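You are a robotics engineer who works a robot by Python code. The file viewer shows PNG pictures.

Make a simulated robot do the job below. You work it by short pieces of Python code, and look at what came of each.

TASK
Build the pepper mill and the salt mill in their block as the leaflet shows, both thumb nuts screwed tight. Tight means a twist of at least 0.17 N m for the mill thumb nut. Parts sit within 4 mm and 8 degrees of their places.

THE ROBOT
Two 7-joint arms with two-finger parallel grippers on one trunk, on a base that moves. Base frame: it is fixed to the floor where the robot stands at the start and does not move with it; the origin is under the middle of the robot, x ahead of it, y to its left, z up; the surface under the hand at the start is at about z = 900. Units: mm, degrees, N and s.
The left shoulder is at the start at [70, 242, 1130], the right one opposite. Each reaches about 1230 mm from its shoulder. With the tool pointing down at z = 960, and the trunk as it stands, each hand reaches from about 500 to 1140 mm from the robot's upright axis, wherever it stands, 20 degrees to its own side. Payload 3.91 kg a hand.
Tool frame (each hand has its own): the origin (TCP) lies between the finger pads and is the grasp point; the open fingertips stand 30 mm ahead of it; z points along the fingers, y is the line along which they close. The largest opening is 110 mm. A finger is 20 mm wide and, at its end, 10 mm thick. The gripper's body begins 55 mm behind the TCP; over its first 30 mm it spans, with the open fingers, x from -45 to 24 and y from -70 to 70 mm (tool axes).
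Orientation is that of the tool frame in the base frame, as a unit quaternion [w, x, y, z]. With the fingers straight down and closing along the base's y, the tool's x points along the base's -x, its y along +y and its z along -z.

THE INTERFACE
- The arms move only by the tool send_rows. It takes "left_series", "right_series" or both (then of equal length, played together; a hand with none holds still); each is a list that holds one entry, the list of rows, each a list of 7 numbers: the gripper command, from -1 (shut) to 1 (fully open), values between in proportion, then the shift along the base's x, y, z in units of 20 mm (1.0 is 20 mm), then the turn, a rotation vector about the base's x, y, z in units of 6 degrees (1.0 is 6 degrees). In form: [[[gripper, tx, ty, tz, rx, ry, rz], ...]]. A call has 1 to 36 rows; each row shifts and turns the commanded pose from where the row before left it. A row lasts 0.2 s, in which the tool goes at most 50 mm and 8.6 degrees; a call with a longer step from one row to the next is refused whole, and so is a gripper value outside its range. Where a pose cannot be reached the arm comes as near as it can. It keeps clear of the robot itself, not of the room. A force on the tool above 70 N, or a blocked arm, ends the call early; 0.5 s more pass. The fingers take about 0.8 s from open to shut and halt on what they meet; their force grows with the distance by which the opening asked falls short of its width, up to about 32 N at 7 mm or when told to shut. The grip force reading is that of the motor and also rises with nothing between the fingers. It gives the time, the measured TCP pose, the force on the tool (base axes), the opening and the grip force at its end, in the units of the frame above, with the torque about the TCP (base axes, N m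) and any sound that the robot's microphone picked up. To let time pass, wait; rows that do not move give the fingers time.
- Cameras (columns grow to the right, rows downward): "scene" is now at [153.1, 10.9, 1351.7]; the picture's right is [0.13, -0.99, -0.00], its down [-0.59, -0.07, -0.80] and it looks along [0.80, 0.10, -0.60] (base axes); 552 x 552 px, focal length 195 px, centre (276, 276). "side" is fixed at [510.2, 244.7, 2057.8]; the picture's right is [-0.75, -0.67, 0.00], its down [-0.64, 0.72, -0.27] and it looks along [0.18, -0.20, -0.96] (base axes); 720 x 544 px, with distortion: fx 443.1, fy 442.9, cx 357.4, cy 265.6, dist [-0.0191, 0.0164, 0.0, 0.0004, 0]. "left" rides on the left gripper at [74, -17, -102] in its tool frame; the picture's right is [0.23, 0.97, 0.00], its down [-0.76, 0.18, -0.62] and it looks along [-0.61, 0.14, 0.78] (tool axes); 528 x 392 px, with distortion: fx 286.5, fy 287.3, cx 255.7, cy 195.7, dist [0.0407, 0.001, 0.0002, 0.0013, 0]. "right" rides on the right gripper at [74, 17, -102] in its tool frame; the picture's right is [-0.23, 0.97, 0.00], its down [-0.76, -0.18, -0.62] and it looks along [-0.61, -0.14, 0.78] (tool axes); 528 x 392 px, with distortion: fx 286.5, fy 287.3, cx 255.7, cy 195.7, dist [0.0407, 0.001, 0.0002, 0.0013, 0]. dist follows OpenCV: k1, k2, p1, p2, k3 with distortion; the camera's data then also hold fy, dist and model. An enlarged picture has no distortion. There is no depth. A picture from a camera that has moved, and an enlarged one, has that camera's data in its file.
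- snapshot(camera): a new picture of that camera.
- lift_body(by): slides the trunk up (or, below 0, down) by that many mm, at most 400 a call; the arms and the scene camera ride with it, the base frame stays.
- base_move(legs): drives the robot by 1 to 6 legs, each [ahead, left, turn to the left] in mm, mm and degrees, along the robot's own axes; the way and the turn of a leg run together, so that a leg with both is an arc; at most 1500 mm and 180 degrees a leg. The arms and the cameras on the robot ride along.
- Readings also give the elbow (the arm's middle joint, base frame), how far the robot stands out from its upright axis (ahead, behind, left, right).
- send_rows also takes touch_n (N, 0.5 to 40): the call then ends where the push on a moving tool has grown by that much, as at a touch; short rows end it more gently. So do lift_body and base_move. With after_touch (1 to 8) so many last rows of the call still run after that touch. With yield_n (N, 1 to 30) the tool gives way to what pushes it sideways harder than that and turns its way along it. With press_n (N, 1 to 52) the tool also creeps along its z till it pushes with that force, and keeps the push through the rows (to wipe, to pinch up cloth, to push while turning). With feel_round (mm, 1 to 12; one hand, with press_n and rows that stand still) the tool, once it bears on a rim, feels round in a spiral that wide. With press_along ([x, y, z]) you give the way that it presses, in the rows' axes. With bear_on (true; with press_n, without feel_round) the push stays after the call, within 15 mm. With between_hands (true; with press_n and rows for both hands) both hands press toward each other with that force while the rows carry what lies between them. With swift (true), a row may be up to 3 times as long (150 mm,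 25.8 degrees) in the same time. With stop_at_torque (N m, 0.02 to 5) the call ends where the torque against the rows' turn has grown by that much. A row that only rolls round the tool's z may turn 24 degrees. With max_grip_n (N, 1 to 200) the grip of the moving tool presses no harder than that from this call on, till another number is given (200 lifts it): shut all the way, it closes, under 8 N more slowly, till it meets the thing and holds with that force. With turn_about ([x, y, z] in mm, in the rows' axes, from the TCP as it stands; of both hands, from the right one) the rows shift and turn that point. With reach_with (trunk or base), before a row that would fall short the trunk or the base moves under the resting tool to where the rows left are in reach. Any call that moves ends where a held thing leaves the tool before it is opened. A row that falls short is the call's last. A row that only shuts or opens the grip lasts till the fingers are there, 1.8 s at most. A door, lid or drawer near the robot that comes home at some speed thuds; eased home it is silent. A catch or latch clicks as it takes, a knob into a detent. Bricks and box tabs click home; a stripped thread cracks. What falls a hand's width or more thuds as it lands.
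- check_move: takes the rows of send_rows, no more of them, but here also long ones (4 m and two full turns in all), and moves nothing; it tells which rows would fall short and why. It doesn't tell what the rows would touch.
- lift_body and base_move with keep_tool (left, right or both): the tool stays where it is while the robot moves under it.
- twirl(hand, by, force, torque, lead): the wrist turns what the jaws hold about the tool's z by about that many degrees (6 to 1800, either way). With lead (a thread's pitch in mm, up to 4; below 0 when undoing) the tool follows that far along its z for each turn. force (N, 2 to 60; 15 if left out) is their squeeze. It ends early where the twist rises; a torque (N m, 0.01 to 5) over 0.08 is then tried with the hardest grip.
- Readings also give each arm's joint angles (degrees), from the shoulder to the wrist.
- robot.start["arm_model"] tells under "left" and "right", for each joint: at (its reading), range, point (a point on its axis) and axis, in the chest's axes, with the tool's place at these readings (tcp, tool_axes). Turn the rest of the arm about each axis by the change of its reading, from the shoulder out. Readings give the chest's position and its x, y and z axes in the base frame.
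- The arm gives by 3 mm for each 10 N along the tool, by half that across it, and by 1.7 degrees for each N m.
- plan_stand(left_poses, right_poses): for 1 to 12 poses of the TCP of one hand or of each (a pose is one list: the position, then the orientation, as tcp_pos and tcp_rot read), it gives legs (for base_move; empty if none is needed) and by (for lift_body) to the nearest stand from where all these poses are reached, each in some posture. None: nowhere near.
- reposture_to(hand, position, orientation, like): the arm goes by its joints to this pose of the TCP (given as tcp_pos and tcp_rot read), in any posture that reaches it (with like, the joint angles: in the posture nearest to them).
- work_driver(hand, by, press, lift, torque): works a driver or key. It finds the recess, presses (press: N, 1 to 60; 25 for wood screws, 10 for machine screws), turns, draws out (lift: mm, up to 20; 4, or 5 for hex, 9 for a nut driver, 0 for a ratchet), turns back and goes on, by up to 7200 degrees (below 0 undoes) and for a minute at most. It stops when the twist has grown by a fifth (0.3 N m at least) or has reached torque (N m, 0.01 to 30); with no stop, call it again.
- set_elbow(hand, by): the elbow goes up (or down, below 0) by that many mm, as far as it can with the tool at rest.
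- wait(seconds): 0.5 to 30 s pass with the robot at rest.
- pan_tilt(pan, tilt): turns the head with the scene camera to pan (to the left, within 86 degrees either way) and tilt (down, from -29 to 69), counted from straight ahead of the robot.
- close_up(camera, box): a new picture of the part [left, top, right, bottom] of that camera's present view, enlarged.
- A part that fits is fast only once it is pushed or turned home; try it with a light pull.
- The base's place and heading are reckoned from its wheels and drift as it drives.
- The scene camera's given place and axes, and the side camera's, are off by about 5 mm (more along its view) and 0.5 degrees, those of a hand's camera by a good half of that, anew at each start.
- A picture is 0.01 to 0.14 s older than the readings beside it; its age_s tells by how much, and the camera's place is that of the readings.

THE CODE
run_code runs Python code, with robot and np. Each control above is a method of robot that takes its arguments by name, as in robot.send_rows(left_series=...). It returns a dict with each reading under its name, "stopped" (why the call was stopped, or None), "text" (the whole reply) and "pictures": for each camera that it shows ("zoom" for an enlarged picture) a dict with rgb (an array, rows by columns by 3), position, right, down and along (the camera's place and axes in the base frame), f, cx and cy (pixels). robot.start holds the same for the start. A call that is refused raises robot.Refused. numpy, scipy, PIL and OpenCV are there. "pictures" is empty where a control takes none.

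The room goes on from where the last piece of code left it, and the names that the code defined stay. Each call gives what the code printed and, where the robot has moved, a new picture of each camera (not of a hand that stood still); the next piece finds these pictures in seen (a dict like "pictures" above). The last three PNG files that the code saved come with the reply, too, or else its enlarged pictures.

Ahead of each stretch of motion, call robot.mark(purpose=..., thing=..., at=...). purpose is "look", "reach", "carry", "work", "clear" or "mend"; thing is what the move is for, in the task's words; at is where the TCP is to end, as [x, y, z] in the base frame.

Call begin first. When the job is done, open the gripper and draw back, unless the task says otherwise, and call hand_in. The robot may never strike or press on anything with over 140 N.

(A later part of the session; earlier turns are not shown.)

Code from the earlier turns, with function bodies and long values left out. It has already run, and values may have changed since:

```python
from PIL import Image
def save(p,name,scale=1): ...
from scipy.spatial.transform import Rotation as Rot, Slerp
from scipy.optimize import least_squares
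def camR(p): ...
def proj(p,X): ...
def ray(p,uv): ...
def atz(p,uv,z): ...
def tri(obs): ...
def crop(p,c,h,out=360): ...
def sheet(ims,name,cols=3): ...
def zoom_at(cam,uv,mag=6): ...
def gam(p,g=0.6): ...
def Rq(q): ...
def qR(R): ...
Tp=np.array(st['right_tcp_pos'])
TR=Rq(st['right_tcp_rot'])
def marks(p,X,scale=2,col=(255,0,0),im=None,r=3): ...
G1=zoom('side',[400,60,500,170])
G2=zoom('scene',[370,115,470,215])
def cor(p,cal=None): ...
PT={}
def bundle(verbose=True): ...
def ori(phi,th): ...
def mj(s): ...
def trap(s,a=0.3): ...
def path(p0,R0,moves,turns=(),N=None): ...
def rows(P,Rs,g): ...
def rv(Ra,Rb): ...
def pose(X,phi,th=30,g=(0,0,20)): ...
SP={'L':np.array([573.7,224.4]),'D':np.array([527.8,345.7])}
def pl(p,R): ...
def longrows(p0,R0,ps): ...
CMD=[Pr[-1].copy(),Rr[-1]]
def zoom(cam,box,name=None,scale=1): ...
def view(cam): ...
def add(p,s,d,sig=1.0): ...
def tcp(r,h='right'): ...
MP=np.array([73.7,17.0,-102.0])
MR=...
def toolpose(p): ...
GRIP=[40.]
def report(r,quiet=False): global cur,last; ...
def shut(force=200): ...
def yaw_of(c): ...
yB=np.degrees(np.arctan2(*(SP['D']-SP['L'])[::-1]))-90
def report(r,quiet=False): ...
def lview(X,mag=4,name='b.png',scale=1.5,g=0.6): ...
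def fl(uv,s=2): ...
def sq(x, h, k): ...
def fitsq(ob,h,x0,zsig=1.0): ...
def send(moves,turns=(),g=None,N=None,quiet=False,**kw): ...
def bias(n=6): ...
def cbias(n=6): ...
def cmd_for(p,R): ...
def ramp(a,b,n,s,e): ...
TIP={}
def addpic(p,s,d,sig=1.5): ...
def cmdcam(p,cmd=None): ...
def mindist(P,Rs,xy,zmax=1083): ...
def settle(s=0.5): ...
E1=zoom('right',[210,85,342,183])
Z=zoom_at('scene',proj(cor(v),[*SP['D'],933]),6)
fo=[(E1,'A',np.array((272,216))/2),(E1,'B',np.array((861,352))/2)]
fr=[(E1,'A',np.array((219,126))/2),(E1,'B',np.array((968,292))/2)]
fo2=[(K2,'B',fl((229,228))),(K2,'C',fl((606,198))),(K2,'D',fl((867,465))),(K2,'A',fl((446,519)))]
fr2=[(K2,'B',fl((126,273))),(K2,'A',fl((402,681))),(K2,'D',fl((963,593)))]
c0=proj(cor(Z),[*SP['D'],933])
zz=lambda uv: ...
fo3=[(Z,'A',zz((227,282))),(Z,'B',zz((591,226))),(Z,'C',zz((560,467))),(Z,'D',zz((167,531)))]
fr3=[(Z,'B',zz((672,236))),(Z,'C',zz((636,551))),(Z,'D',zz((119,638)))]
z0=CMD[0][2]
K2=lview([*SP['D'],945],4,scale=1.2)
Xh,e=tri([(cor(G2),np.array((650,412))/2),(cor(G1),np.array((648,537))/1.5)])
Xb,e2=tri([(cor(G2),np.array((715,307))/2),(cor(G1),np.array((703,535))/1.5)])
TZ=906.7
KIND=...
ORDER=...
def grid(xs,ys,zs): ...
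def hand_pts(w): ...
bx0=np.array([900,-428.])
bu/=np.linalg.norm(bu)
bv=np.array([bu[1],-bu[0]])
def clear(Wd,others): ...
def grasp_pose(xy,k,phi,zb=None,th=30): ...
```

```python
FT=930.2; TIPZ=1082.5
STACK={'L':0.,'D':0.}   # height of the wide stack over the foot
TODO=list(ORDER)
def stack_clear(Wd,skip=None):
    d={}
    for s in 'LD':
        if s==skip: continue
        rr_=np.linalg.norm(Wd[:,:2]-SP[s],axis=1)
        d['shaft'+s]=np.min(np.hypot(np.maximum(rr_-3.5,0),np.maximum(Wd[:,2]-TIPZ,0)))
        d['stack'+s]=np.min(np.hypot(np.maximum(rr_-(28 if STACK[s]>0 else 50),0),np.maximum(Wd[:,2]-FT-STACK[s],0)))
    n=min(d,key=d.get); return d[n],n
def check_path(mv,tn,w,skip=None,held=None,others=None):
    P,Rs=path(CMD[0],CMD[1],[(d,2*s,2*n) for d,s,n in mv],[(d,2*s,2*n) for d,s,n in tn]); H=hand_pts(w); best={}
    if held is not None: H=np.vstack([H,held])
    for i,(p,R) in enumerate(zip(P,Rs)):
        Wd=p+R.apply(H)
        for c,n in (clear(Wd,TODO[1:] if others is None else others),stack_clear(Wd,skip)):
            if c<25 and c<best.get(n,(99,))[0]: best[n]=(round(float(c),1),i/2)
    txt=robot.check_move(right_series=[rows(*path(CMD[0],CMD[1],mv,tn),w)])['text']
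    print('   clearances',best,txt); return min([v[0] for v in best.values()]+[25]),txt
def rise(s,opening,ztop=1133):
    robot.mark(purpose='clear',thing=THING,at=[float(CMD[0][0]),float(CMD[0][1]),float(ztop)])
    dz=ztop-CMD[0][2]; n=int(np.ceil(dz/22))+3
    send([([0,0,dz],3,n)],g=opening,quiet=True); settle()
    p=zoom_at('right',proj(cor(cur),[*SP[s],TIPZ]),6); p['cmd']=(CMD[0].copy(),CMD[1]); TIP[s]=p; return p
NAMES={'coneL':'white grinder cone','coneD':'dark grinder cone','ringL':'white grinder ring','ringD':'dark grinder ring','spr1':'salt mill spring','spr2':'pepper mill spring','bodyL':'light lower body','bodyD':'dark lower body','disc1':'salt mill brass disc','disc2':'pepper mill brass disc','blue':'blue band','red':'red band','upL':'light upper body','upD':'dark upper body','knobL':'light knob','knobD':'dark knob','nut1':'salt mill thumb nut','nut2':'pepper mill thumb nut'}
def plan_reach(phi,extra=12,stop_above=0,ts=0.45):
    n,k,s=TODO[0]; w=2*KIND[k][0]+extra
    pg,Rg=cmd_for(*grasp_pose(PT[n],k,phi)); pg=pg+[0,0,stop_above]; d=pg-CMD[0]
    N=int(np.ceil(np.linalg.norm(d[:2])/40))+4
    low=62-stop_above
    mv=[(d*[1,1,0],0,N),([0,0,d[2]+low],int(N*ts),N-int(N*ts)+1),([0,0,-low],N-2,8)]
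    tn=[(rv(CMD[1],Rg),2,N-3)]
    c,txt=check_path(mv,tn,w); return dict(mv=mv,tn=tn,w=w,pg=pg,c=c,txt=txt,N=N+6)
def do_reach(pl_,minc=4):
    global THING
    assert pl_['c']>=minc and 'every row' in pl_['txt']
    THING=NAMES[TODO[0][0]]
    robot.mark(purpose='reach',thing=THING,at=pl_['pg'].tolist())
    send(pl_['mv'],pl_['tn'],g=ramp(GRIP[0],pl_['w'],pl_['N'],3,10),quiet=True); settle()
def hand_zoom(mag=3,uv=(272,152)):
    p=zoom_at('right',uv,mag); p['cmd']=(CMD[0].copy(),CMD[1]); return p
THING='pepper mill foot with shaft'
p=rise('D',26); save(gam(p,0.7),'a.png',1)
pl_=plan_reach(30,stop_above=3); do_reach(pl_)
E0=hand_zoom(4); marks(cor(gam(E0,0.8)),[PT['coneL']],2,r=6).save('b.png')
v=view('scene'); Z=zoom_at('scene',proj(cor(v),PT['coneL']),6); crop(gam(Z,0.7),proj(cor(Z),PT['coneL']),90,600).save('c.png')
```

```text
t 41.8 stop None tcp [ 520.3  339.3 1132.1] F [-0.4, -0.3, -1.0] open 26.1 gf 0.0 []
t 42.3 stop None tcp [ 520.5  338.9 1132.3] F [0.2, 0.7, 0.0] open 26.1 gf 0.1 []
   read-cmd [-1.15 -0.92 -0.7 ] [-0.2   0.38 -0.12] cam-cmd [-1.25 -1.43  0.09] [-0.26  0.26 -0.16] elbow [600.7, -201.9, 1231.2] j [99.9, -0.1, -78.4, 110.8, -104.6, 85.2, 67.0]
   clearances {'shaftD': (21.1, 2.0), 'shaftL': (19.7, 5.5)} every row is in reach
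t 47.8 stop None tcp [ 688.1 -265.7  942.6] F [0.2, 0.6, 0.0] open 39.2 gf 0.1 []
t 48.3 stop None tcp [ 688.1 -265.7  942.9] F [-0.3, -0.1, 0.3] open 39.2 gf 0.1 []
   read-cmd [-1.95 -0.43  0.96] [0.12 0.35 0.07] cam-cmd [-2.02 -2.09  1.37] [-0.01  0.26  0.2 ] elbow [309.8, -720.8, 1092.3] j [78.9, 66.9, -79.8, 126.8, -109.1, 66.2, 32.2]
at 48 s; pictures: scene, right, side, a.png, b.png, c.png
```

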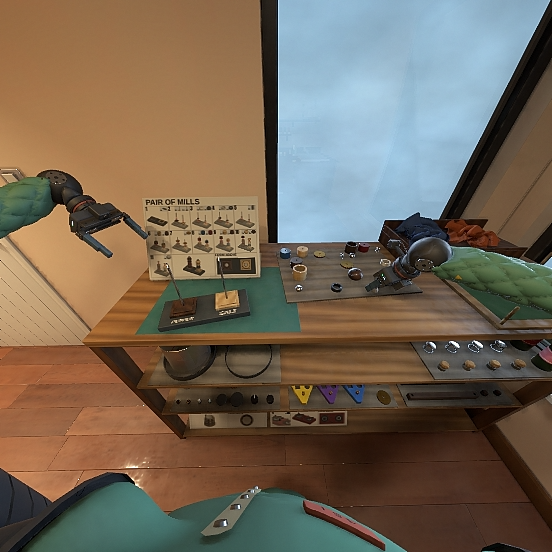

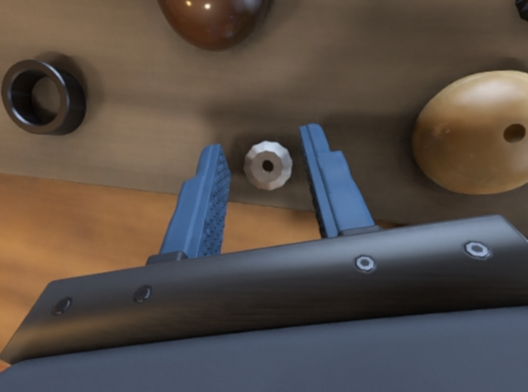

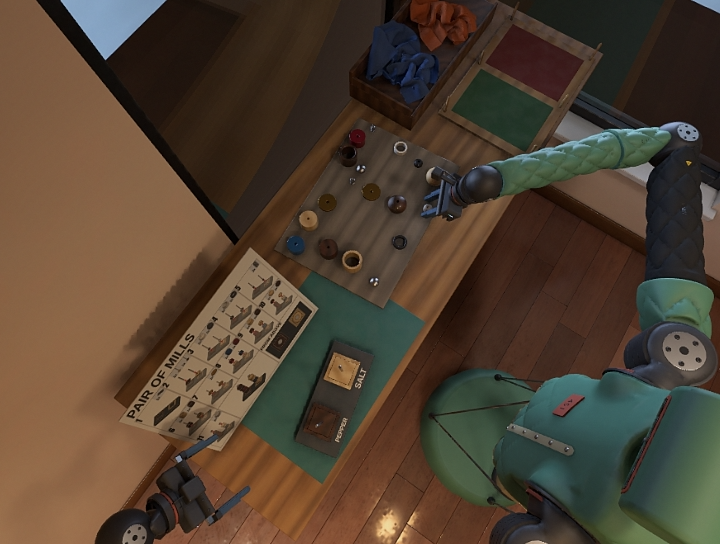

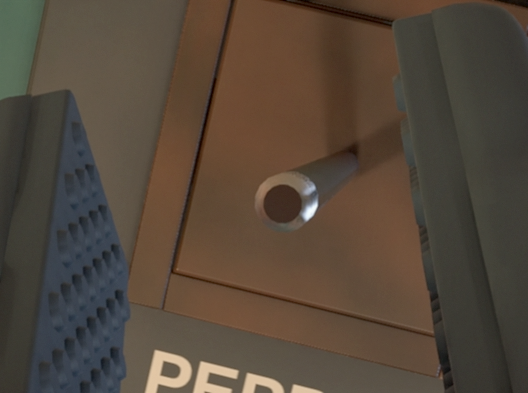

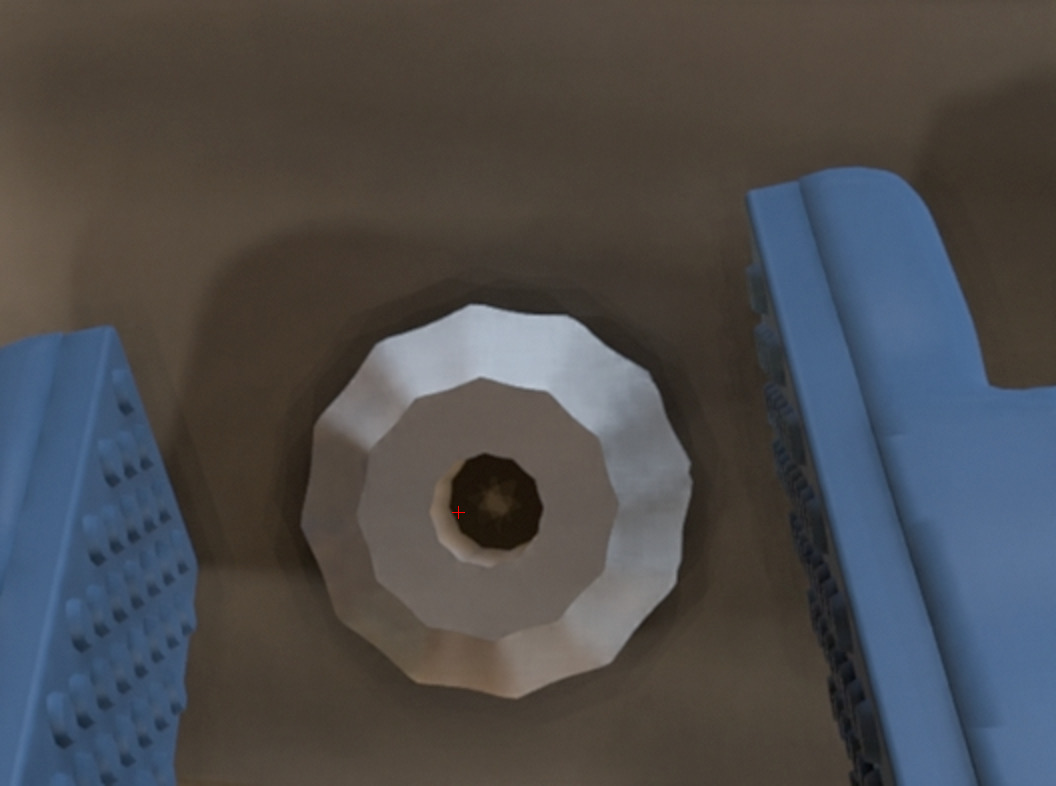

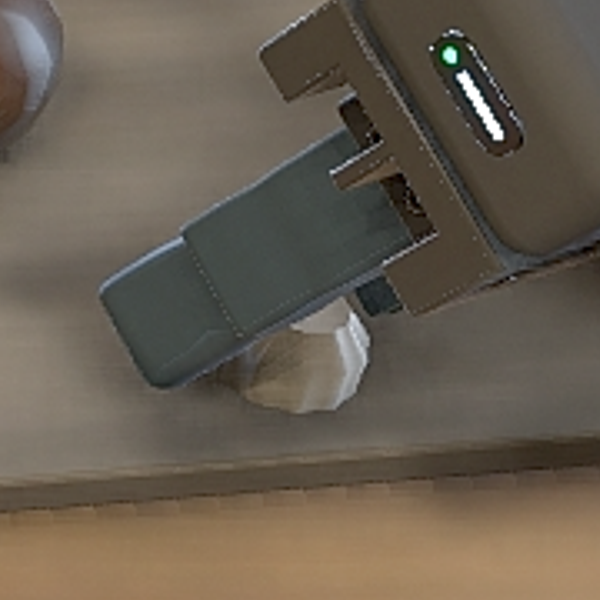

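```python
def toolcam(p):
    """picture posed in the tool frame (calibrated mount)"""
    q=dict(p); q['position']=MP.copy(); q['right'],q['down'],q['along']=MR.as_matrix().T; return cor(q)
def in_tool(p,uv,dz,th=30):
    """point seen at uv that lies dz over the TCP: (ahead,left,up) of the TCP, for the tool leaning th"""
    o,d=ray(toolcam(p),uv); R=ori(0,th); o,d=R.apply(o),R.apply(d); return o+d*(dz-o[2])/d[2]
def phi_now(): 
    y=CMD[1].apply([0,1,0]); return np.degrees(np.arctan2(y[1],y[0]))+90
def rotz(v,phi): return Rot.from_euler('z',phi,degrees=True).apply(v)
q=in_tool(E0,np.array((487,509))/2,TZ+15-942.7); print(q,phi_now())
dxy=rotz([q[0]-7.0,q[1],0],phi_now()); print(dxy)
z0=CMD[0][2]
robot.mark(purpose='reach',thing=THING,at=(CMD[0]+dxy+[0,0,-4]).tolist())
r=send([(dxy,0,2),([0,0,-8],0,10)],touch_n=2)
print(z0-CMD[0][2])
```

```text
[  7.98  -1.63 -21.  ] 29.989440787612544
[ 1.66 -0.92  0.  ]
t 50.2 stop stopped in row 7 (right hand): the force on the tool changed by as much as was asked; the commanded pose now lies on the row's line, as far along as the tool got tcp [ 689.4 -267.3  938.9] F [-0.7, 0.3, 0.3] open 39.2 gf 0.1 ["stopped in row 7 (right hand): the force on the tool changed by as much as was asked; the commanded pose now lies on the row's line, as far along as the tool got"]
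   read-cmd [-2.31 -1.12  0.17] [0.01 0.32 0.04] cam-cmd [-1.8  -1.56  0.12] [-0.05  0.36  0.17] elbow [311.7, -728.3, 1089.4] j [78.5, 66.9, -79.8, 126.5, -109.4, 65.9, 32.0]
3.2123165055496656
at 50 s; pictures: scene, right, side
```

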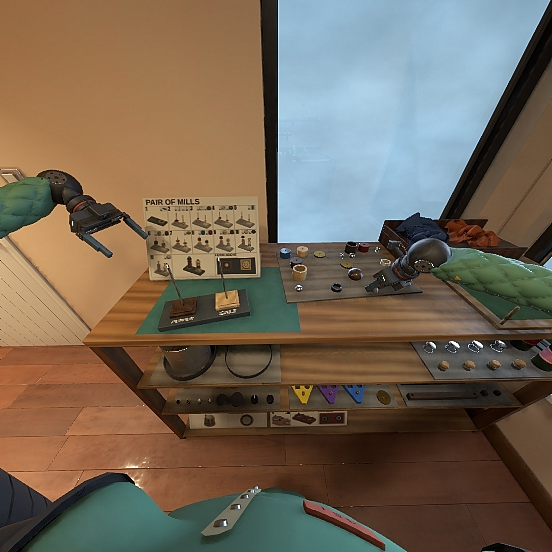

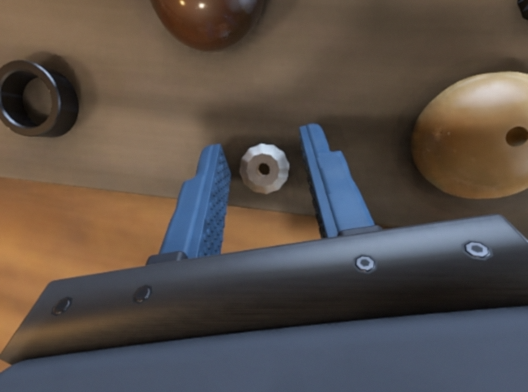

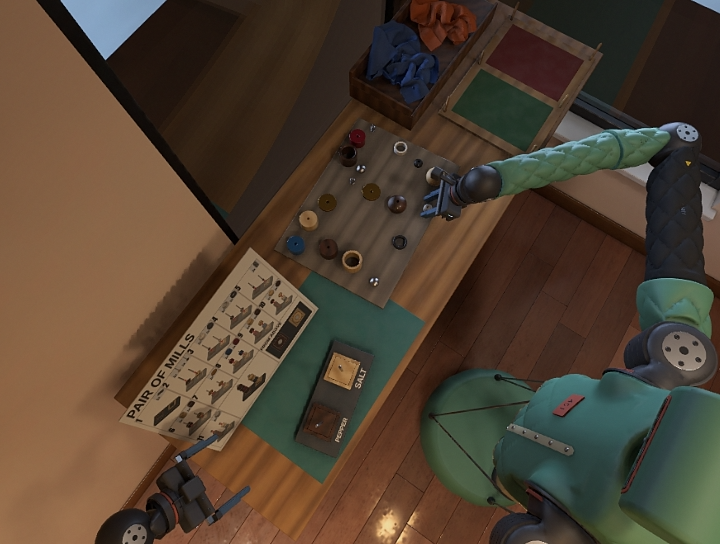

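```python
from scipy.ndimage import map_coordinates, gaussian_filter
def fitcirc(pc,c,z,r,span=1.2,search=2.5,rfree=True,arc=None):
    """circle of radius r on the level z near c, seen in the posed picture pc"""
    img=gaussian_filter(pc['rgb'].astype(float)**0.6,(1,1,0))
    an=np.radians(np.arange(0,360,5.)); 
    if arc is not None: an=an[arc(np.degrees(an))]
    U=np.c_[np.cos(an),np.sin(an)]
    def samp(xy):
        uv=proj(pc,np.c_[xy.reshape(-1,2),np.full(xy.size//2,z)])-0.5
        return np.stack([map_coordinates(img[...,k],[uv[:,1],uv[:,0]],order=1,mode='nearest') for k in range(3)],-1).reshape(*xy.shape[:-1],3)
    c=np.array(c[:2],float); gs=np.arange(-search,search+.01,0.2); C=c+np.array([[a,b] for a in gs for b in gs])
    e=np.linalg.norm(samp(C[:,None]+U*(r+.25))-samp(C[:,None]+U*(r-.25)),axis=-1); c=C[np.argmax(np.sqrt(e).mean(1))]
    for sp in (span,span/2):
        t=np.arange(-sp,sp+.01,0.04); S=samp(c+U[:,None]*(r+t)[None,:,None]); g=np.linalg.norm(S[:,4:]-S[:,:-4],axis=-1); i=g.argmax(1)
        pts_=c+U*(r+t[i+2])[:,None]
        s=least_squares(lambda x:np.r_[np.linalg.norm(pts_-x[:2],axis=1)-x[2],(x[2]-r)*(0.1 if rfree else 50)],[*c,r],loss='cauchy',f_scale=0.08); c,r=s.x[:2],s.x[2]
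    return c,r,float(np.mean(np.abs(s.fun[:-1])<0.15))
def ring_pts(c,z,r,n=24): a=np.linspace(0,2*np.pi,n,endpoint=False); return np.c_[c[0]+r*np.cos(a),c[1]+r*np.sin(a),np.full(n,z)]
def overlay(pc,circs,scale=1,g=0.6):
    im=None
    for (c,z,r),col in zip(circs,[(255,0,0),(0,255,0),(0,255,255),(255,255,0)]): im=marks(gam(pc,g),ring_pts(c,z,r),scale,col,im,r=1)
    return im
BI=cbias(14); print(BI)
TIPXY={}
def meas_tip(s):
    pc=cmdcam(TIP[s]); c,r_,ql=fitcirc(pc,TIPXY.get(s,SP[s]),TIPZ,1.9,span=0.5); TIPXY[s]=c; print('   tip',s,c,round(r_,2),ql)
    im=overlay(pc,[(c,TIPZ,r_)],2); u=proj(pc,[*c,TIPZ])*2; return im.crop((u[0]-150,u[1]-150,u[0]+150,u[1]+150))
ims=[meas_tip('L'),meas_tip('D')]
send([([0,0,0.6],0,1)],g=30,quiet=True,max_grip_n=20)
shut(20)
HELD={}
def true_pose(): return CMD[0]+BI[0],Rot.from_rotvec(np.radians(BI[1]))*CMD[1]
def meas_held(r_,ztop,mag=6,span=0.6,guess=None,**kw):
    n,k,s=TODO[0]; P,R=true_pose(); c0=P[:2]+rotz([KIND[k][2],0,0],phi_now())[:2] if guess is None else guess
    p=zoom_at('right',proj(cmdcam(cur),[*c0,ztop]),mag); p['cmd']=(CMD[0].copy(),CMD[1]); pc=cmdcam(p)
    c,rr_,ql=fitcirc(pc,c0,ztop,r_,span=span,**kw)
    HELD.update(top=R.inv().apply(np.r_[c,ztop]-P),axis=R.inv().apply([0,0,1]),h=ztop-TZ,r=rr_,pic=p,R=CMD[1])
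    print('   held',c,round(rr_,2),ql,'ahead/left',rotz(np.r_[c,ztop]-P,-phi_now()))
    return overlay(pc,[(c,ztop,rr_)],1.5)
TZ=907.2
im=meas_held(3.5,TZ+15); im.save('b.png'); sheet(ims,'a.png',2)
```

```text
(array([-1.43, -1.3 ,  0.13]), array([-0.1 ,  0.29, -0.01]))
   tip L [573.95 224.05] 1.97 1.0
   tip D [527.42 345.59] 1.95 1.0
t 51.1 stop None tcp [ 690.2 -266.6  939.3] F [0.4, 0.6, 0.1] open 30.2 gf 0.1 []
t 51.6 stop None tcp [ 688.8 -265.8  938.5] F [0.2, -0.2, -0.2] open 24.2 gf 17.5 []
   read-cmd [-2.91  0.38 -0.83] [-0.06  0.04  0.13] cam-cmd [-1.84 -0.5  -0.62] [-0.08 -0.03  0.1 ] elbow [310.7, -725.1, 1091.0] j [78.5, 66.8, -79.8, 126.6, -109.8, 66.0, 32.2]
   held [ 696.32 -264.68] 3.51 0.9444444444444444 ahead/left [  6.63  -0.6  -17.26]
at 52 s; pictures: scene, right, side, b.png, a.png
```

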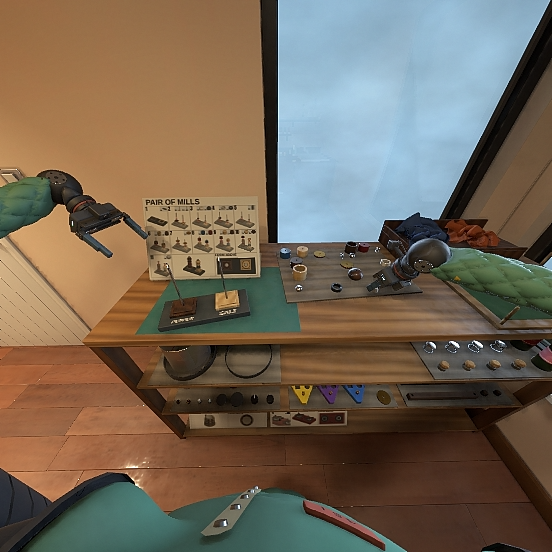

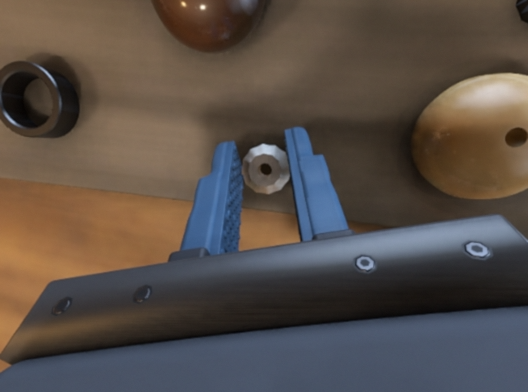

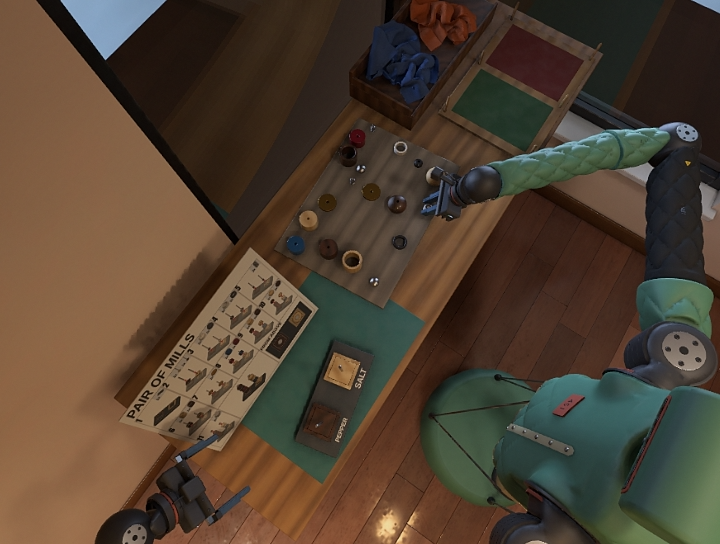

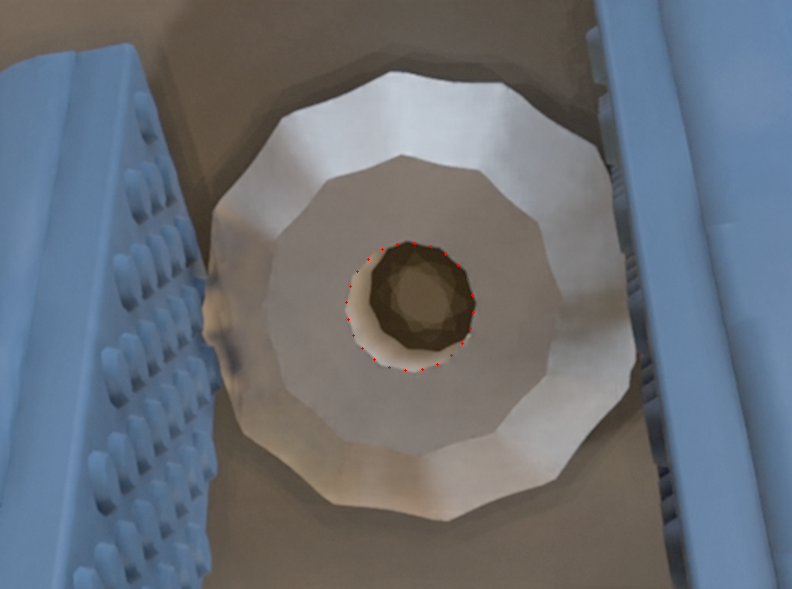

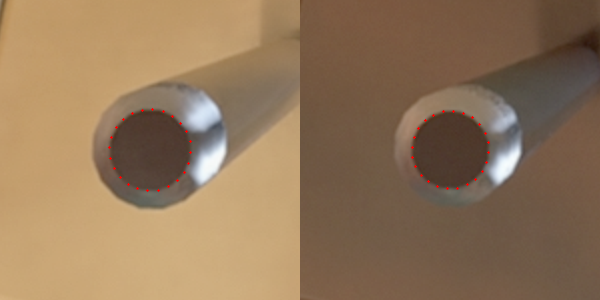

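```python
PHIB=45.
def held_pts():
    n,k,s=TODO[0]; r_=KIND[k][0]; R=true_pose()[1]
    return np.vstack([HELD['top']+R.inv().apply(ring_pts((0,0),-z,r_,16)) for z in(0,HELD['h'])])
def goal_for(s,zbot,Rc):
    R=Rot.from_rotvec(np.radians(BI[1]))*Rc; bot=HELD['top']-HELD['axis']*HELD['h']
    return np.r_[TIPXY[s],zbot]-R.apply(bot)-BI[0]
def plan_carry(gap=5,lift=0):
    n,k,s=TODO[0]; dphi=PHIB-phi_now(); Rc=Rot.from_euler('z',dphi,degrees=True)*CMD[1]
    g=goal_for(s,TIPZ+gap,Rc); d=g-CMD[0]; N=int(np.ceil(np.linalg.norm(d[:2])/38))+4; over=14 if s=='D' else 8
    mv=[([0,0,d[2]+over],0,11),(d*[1,1,0],4+lift,N),([0,0,-over],N+2+lift,4)]; tn=[([0,0,dphi],5+lift,N-3)]
    c,txt=check_path(mv,tn,2*KIND[k][0],skip=s,held=held_pts()); return dict(mv=mv,tn=tn,g=g,c=c,txt=txt)
def do_carry(pl_,minc=3):
    assert pl_['c']>=minc and 'every row' in pl_['txt']
    robot.mark(purpose='carry',thing=THING,at=pl_['g'].tolist())
    send(pl_['mv'],pl_['tn'],quiet=True); settle()
def hover_look(mag=6,lmag=6,g=0.55):
    n,k,s=TODO[0]; P,R=true_pose(); top=P+R.apply(HELD['top'])
    p=zoom_at('right',proj(cmdcam(cur),top),mag); p['cmd']=(CMD[0].copy(),CMD[1]); pc=cmdcam(p); HELD['hov']=p
    c,rr_,ql=fitcirc(pc,top,top[2],HELD['r'],span=0.4,search=1.5); print('   hole now',c,'shift in hand',c-top[:2],round(rr_,2),ql,'tip',TIPXY[s])
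    HELD['now']=c; HELD['ztop']=top[2]
    im=overlay(pc,[(c,top[2],rr_),(TIPXY[s],TIPZ,1.95)],2,g); u=proj(pc,top)*2
    a=im.crop((u[0]-300,u[1]-300,u[0]+300,u[1]+300))
    K=lview([*TIPXY[s],TIPZ+8],lmag,None); HELD['K']=K
    b=Image.fromarray(gam(K,0.6)['rgb'][::-1,::-1]).resize((806,600),Image.BICUBIC)
    S=Image.new('RGB',(1406,600)); S.paste(a,(0,0)); S.paste(b,(600,0)); S.save('a.png')
pl_=plan_carry(); do_carry(pl_); hover_look()
```

```text
clearances {} every row is in reach
t 56.7 stop None tcp [ 568.   221.5 1119.1] F [0.0, -0.2, 0.1] open 24.2 gf 17.8 []
t 57.2 stop None tcp [ 567.9  221.5 1119.2] F [-0.8, 0.3, 0.9] open 24.2 gf 17.5 []
   read-cmd [-2.39  0.46 -0.43] [0.19 0.28 0.02] cam-cmd [-2.59  0.47 -1.33] [0.09 0.17 0.03] elbow [599.2, -333.8, 1206.7] j [96.7, 13.6, -77.8, 118.8, -104.5, 83.8, 61.4]
   hole now [574.02 224.05] shift in hand [0.06 0.01] 3.51 1.0 tip [573.95 224.05]
at 57 s; pictures: scene, right, side, a.png
```

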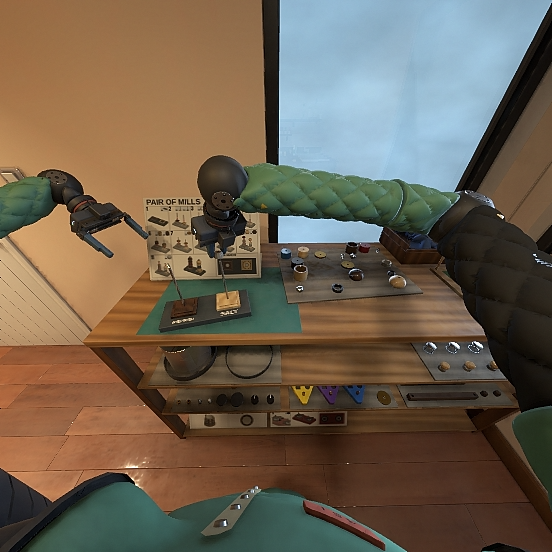

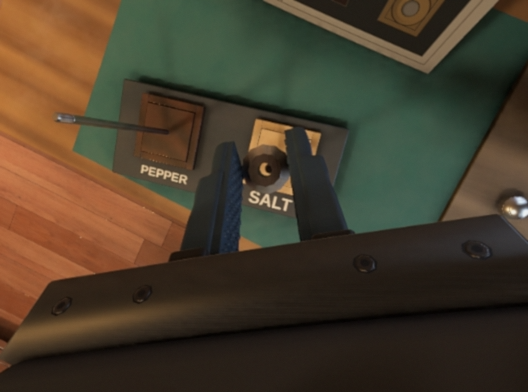

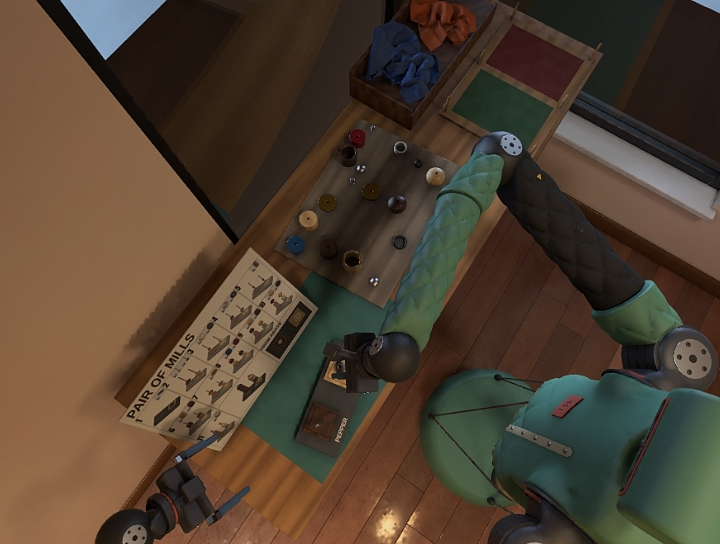

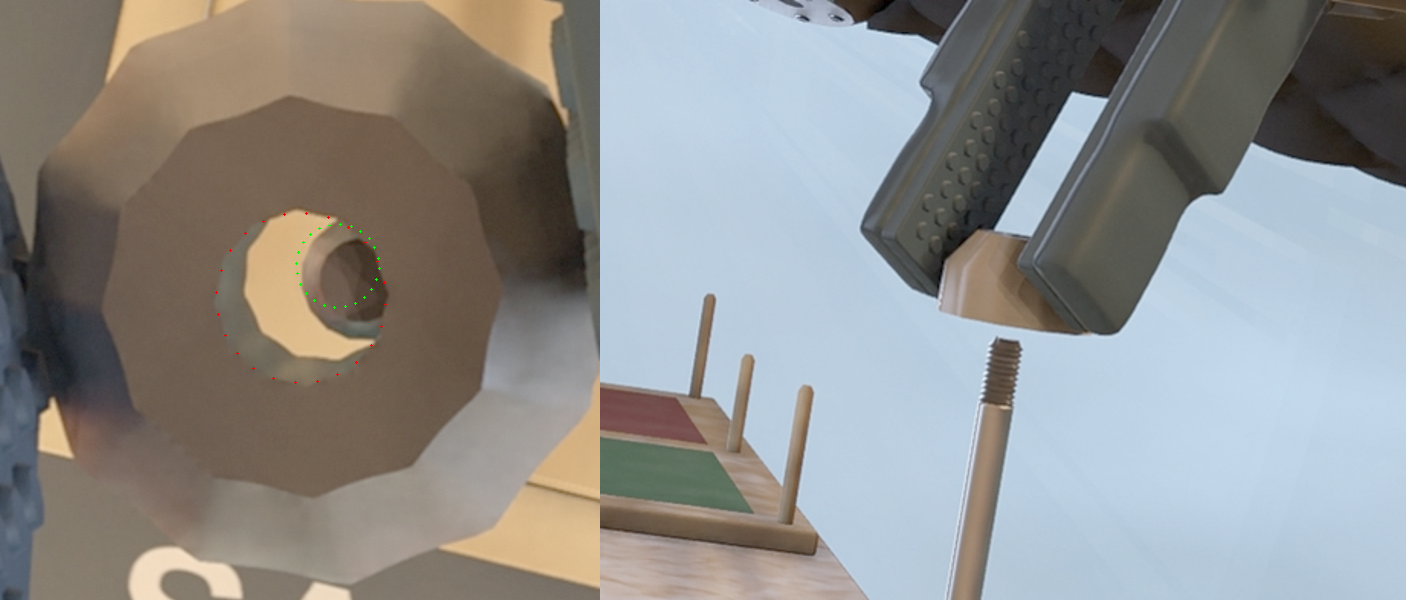

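```python
TIPZ=1083.3
def tip_from_crop(uv):
    pc=cmdcam(HELD['hov']); P,R=true_pose(); top=P+R.apply(HELD['top']); u=proj(pc,top)
    return atz(pc,u+(np.array(uv)-300)/2,TIPZ)[:2]
def thread(corr,zseat,over=1.5,touch=4):
    """zseat: height of the part's underside when it is home"""
    P,R=true_pose(); bot=P+R.apply(HELD['top']-HELD['axis']*HELD['h']); D=bot[2]-zseat; z0=CMD[0][2]
    robot.mark(purpose='carry',thing=THING,at=(CMD[0]+[*corr,-D]).tolist())
    first=min(10,D-3); mid=D-3-first; nm=min(max(int(np.ceil(mid/4.6)),1),22)
    mv=[([*corr,0],0,2),([0,0,-first],1,6),([0,0,-mid],5,nm+2),([0,0,-3-over],5+nm,5)]
    r=send(mv,touch_n=touch,quiet=True); print('   went',round(z0-CMD[0][2],1),'of',round(D,1)); return r
def seat_look(z,mag=4):
    n,k,s=TODO[0]; lview([*SP[s],z],mag,'b.png',1.2)
t=tip_from_crop((362,281)); corr=t-HELD['now']; print(corr)
thread(corr,TZ+23.5); seat_look(945)
```

```text
[ 0.1  -1.36]
t 65.4 stop stopped in row 29 (right hand): the force on the tool changed by as much as was asked; the commanded pose now lies on the row's line, as far along as the tool got tcp [568.9 220.8 964.1] F [-0.3, 1.2, -0.6] open 24.2 gf 17.9 ["stopped in row 29 (right hand): the force on the tool changed by as much as was asked; the commanded pose now lies on the row's line, as far along as the tool got"]
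   went 155.3 of 156.8
at 65 s; pictures: scene, right, left, side, b.png
```

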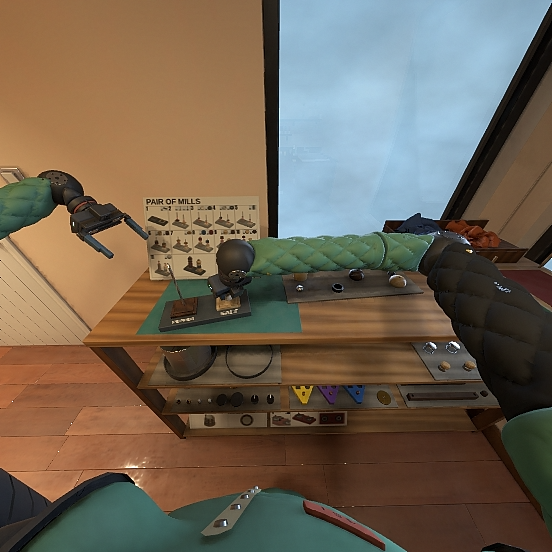

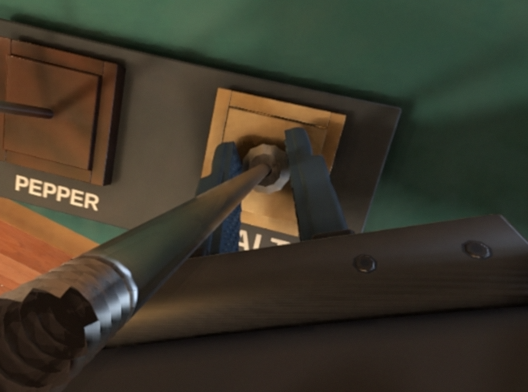

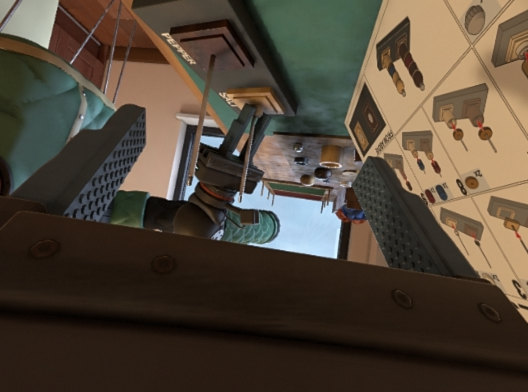

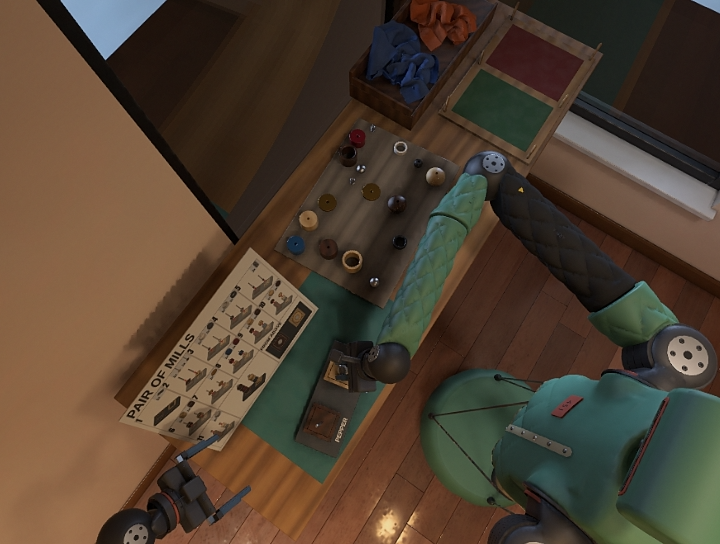

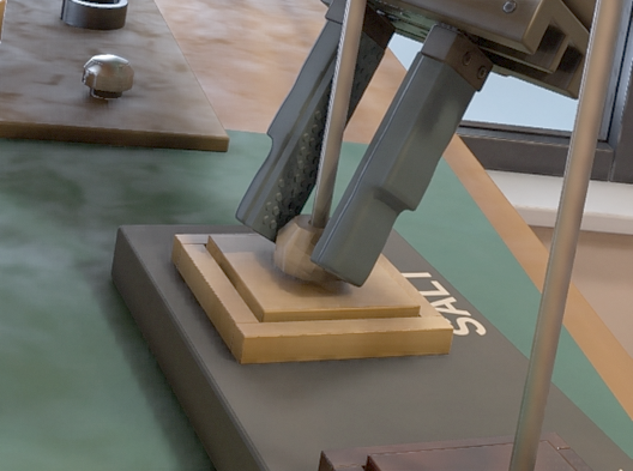

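```python
K=lview([*SP['L'],1083],6,'a.png',1.2); K=lview([*SP['L'],938],6,'b.png',1.5)
```

```text
at 65 s; pictures: a.png, b.png
```

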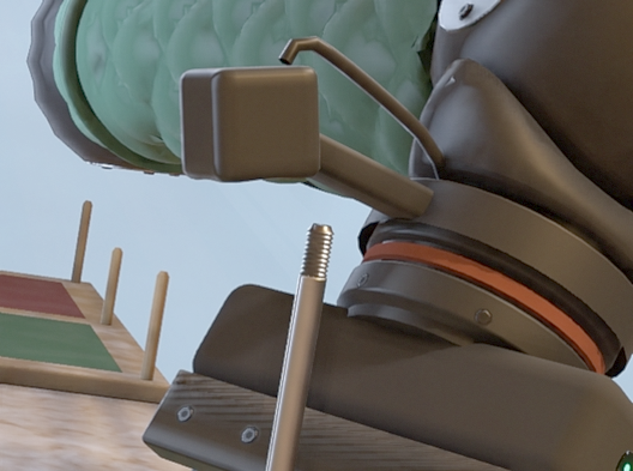

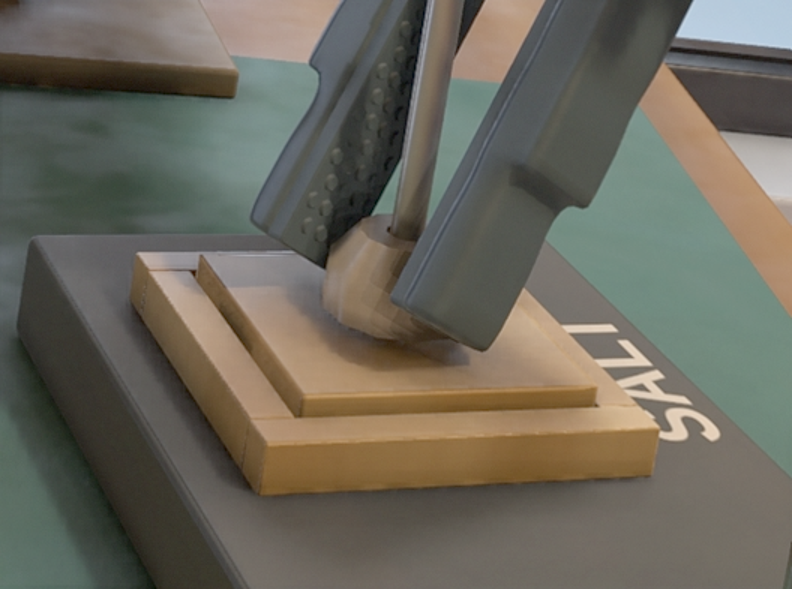

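```python
def release(extra=10,ztop=1133):
    n,k,s=TODO[0]; rise(s,2*KIND[k][0]+extra,ztop); im=meas_tip(s); TODO.pop(0)
    K=lview([*SP[s],FT+max(STACK[s],10)],4,None); b=Image.fromarray(gam(K,0.6)['rgb'][::-1,::-1])
    S=Image.new('RGB',(828,393)); S.paste(im,(0,0)); S.paste(b,(300,0)); S.save('a.png')
def meas_part(r_,ztop,mag=4,span=0.6,search=3.5,**kw):
    n,k,s=TODO[0]; P,R=true_pose(); c0=P[:2]+rotz([KIND[k][2],0,0],phi_now())[:2]
    p=zoom_at('right',proj(cmdcam(cur),[*c0,ztop]),mag); p['cmd']=(CMD[0].copy(),CMD[1]); pc=cmdcam(p)
    c,rr_,ql=fitcirc(pc,c0,ztop,r_,span=span,search=search,**kw); off=rotz(np.r_[c-c0,0],-phi_now())
    print('   part',c,'vs map',c-PT[n][:2],round(rr_,2),ql,'off ahead/left',off[:2])
    overlay(pc,[(c,ztop,rr_)],1).save('b.png'); return np.r_[c-c0,0]
KIND['cone']=(13,15,7.2,32.4)
release()
for n in PT:
    if n in NAMES: PT[n]=PT[n]+0
pl_=plan_reach(0); do_reach(pl_); off=meas_part(3.5,TZ+15)
```

```text
t 68.9 stop None tcp [ 568.3  219.4 1134. ] F [0.6, 0.0, 0.1] open 36.4 gf 0.1 []
t 69.4 stop None tcp [ 568.2  219.4 1134. ] F [0.0, -0.3, 0.7] open 36.4 gf 0.1 []
   read-cmd [-2.2  -0.29  1.  ] [ 0.09  0.24 -0.  ] cam-cmd [-0.71  1.21  0.18] [0.04 0.13 0.01] elbow [598.4, -334.8, 1214.8] j [97.6, 13.7, -76.9, 118.4, -103.1, 84.3, 60.9]
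   tip L [575.46 221.96] 1.85 0.7222222222222222
   clearances {'shaftL': (19.0, 2.0), 'knobL': (19.4, 26.0)} every row is in reach
t 74.8 stop None tcp [ 799.1 -355.   940. ] F [-0.3, 0.3, -0.1] open 37.4 gf 0.0 []
t 75.3 stop None tcp [ 799.1 -355.2  940. ] F [-0.5, 1.1, 0.2] open 37.4 gf 0.0 []
   read-cmd [-2.12 -0.53  0.21] [ 0.1   0.3  -0.22] cam-cmd [-1.81 -0.56  1.17] [ 0.07  0.2  -0.13] elbow [342.0, -710.4, 1093.6] j [80.1, 63.3, -80.5, 112.9, -117.3, 72.8, 52.7]
   part [ 807.25 -357.43] vs map [ 0.65 -2.38] 3.48 0.9861111111111112 off ahead/left [ 0.26 -1.45]
at 75 s; pictures: scene, right, side, a.png, b.png
```

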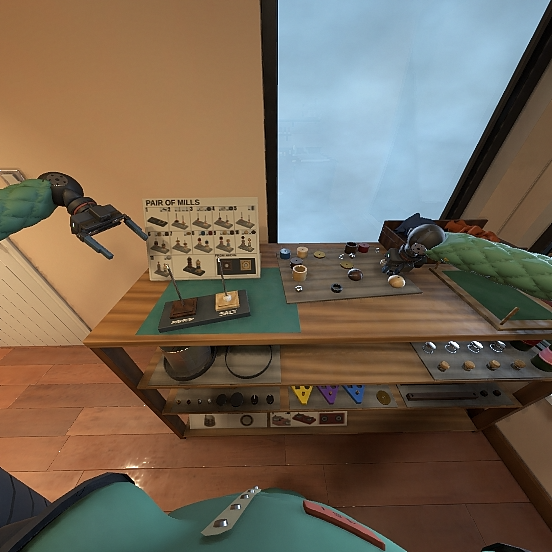

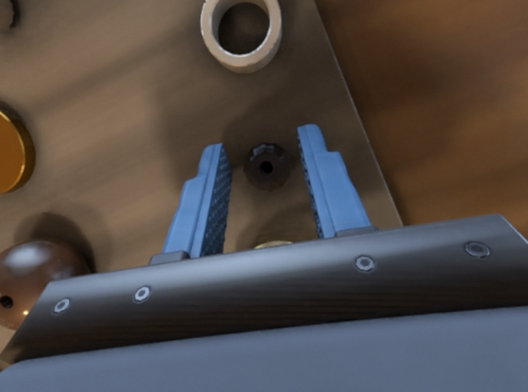

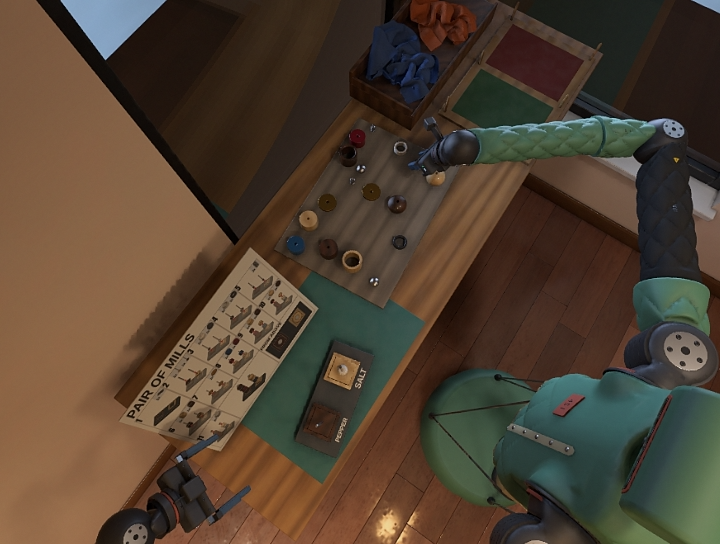

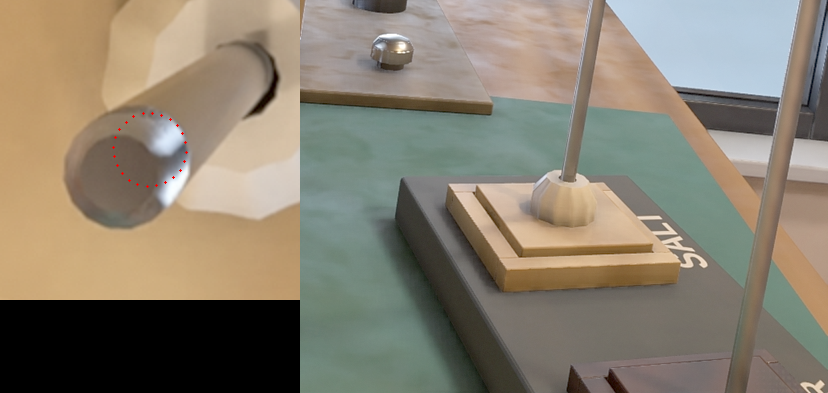

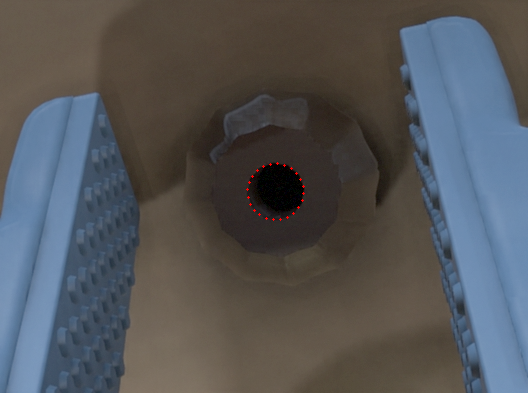

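```python
def tip_search(pc,c0,z,search=3.0):
    img=gaussian_filter(np.minimum(pc['rgb'].astype(float),150)**0.6,(1,1,0)); an=np.radians(np.arange(0,360,6.)); U=np.c_[np.cos(an),np.sin(an)]
    def samp(xy,zz):
        uv=proj(pc,np.c_[xy.reshape(-1,2),np.full(xy.size//2,zz)])-0.5
        return np.stack([map_coordinates(img[...,k],[uv[:,1],uv[:,0]],order=1,mode='nearest') for k in range(3)],-1).reshape(*xy.shape[:-1],3)
    gs=np.arange(-search,search+.01,0.1); C=np.array(c0)+np.array([[a,b] for a in gs for b in gs]); sc=0
    for r_,zz in((1.95,z),(2.95,z-1)):
        e=np.linalg.norm(samp(C[:,None]+U*(r_+.2),zz)-samp(C[:,None]+U*(r_-.2),zz),axis=-1); sc=sc+np.minimum(e,1.5).mean(1)
    inner=samp(C[:,None]+np.vstack([U[::4]*1.5,U[::6]*0.8]),z); sc=sc-inner.std(1).mean(-1)
    return C[np.argmax(sc)]
def meas_tip(s):
    pc=cmdcam(TIP[s]); c=tip_search(pc,SP[s]+[0.4,-1.5],TIPZ); TIPXY[s]=c; print('   tip',s,c)
    im=overlay(pc,[(c,TIPZ,1.95)],2); u=proj(pc,[*c,TIPZ])*2; return im.crop((u[0]-150,u[1]-150,u[0]+150,u[1]+150))
sheet([meas_tip('L'),meas_tip('D')],'c.png',2)
def grab(off,force=20):
    n,k,s=TODO[0]
    if np.linalg.norm(off)>0.7: send([(off,0,2)],g=2*KIND[k][0]+5,quiet=True,max_grip_n=force)
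    r=robot.send_rows(right_series=[[[-1,0,0,0,0,0,0]]],max_grip_n=force); GRIP[0]=0.; report(r,True); return r
r=grab(off); meas_held(3.5,TZ+15).save('b.png')
assert 22<r['right_opening']<27
pl_=plan_carry(); do_carry(pl_); hover_look()
```

```text
tip L [573.67 222.54]
   tip D [527.45 345.5 ]
t 76.1 stop None tcp [ 799.5 -356.1  939.5] F [0.9, -0.5, 0.0] open 31.4 gf 0.0 []
t 77.2 stop None tcp [ 799.  -355.7  939.5] F [-0.6, 0.1, 0.4] open 24.4 gf 18.6 []
   held [ 805.83 -358.  ] 3.48 0.9166666666666666 ahead/left [  5.78  -0.57 -17.72]
   clearances {'knobL': (18.1, 0.0), 'shaftL': (18.9, 22.0)} every row is in reach
t 83.5 stop None tcp [ 523.7  341.5 1120.1] F [0.6, -0.9, -0.8] open 24.4 gf 18.9 []
t 84.0 stop None tcp [ 523.5  341.6 1120.3] F [-0.2, 0.8, 0.3] open 24.4 gf 18.6 []
   read-cmd [-0.98 -1.41 -0.59] [ 0.    0.25 -0.05] cam-cmd [-2.41 -1.26  0.82] [ 0.07  0.32 -0.02] elbow [604.1, -202.6, 1216.8] j [98.1, -0.5, -78.5, 110.7, -106.3, 85.6, 67.0]
   hole now [527.49 345.43] shift in hand [ 0.   -0.02] 3.53 1.0 tip [527.45 345.5 ]
at 84 s; pictures: scene, right, side, c.png, b.png, a.png
```

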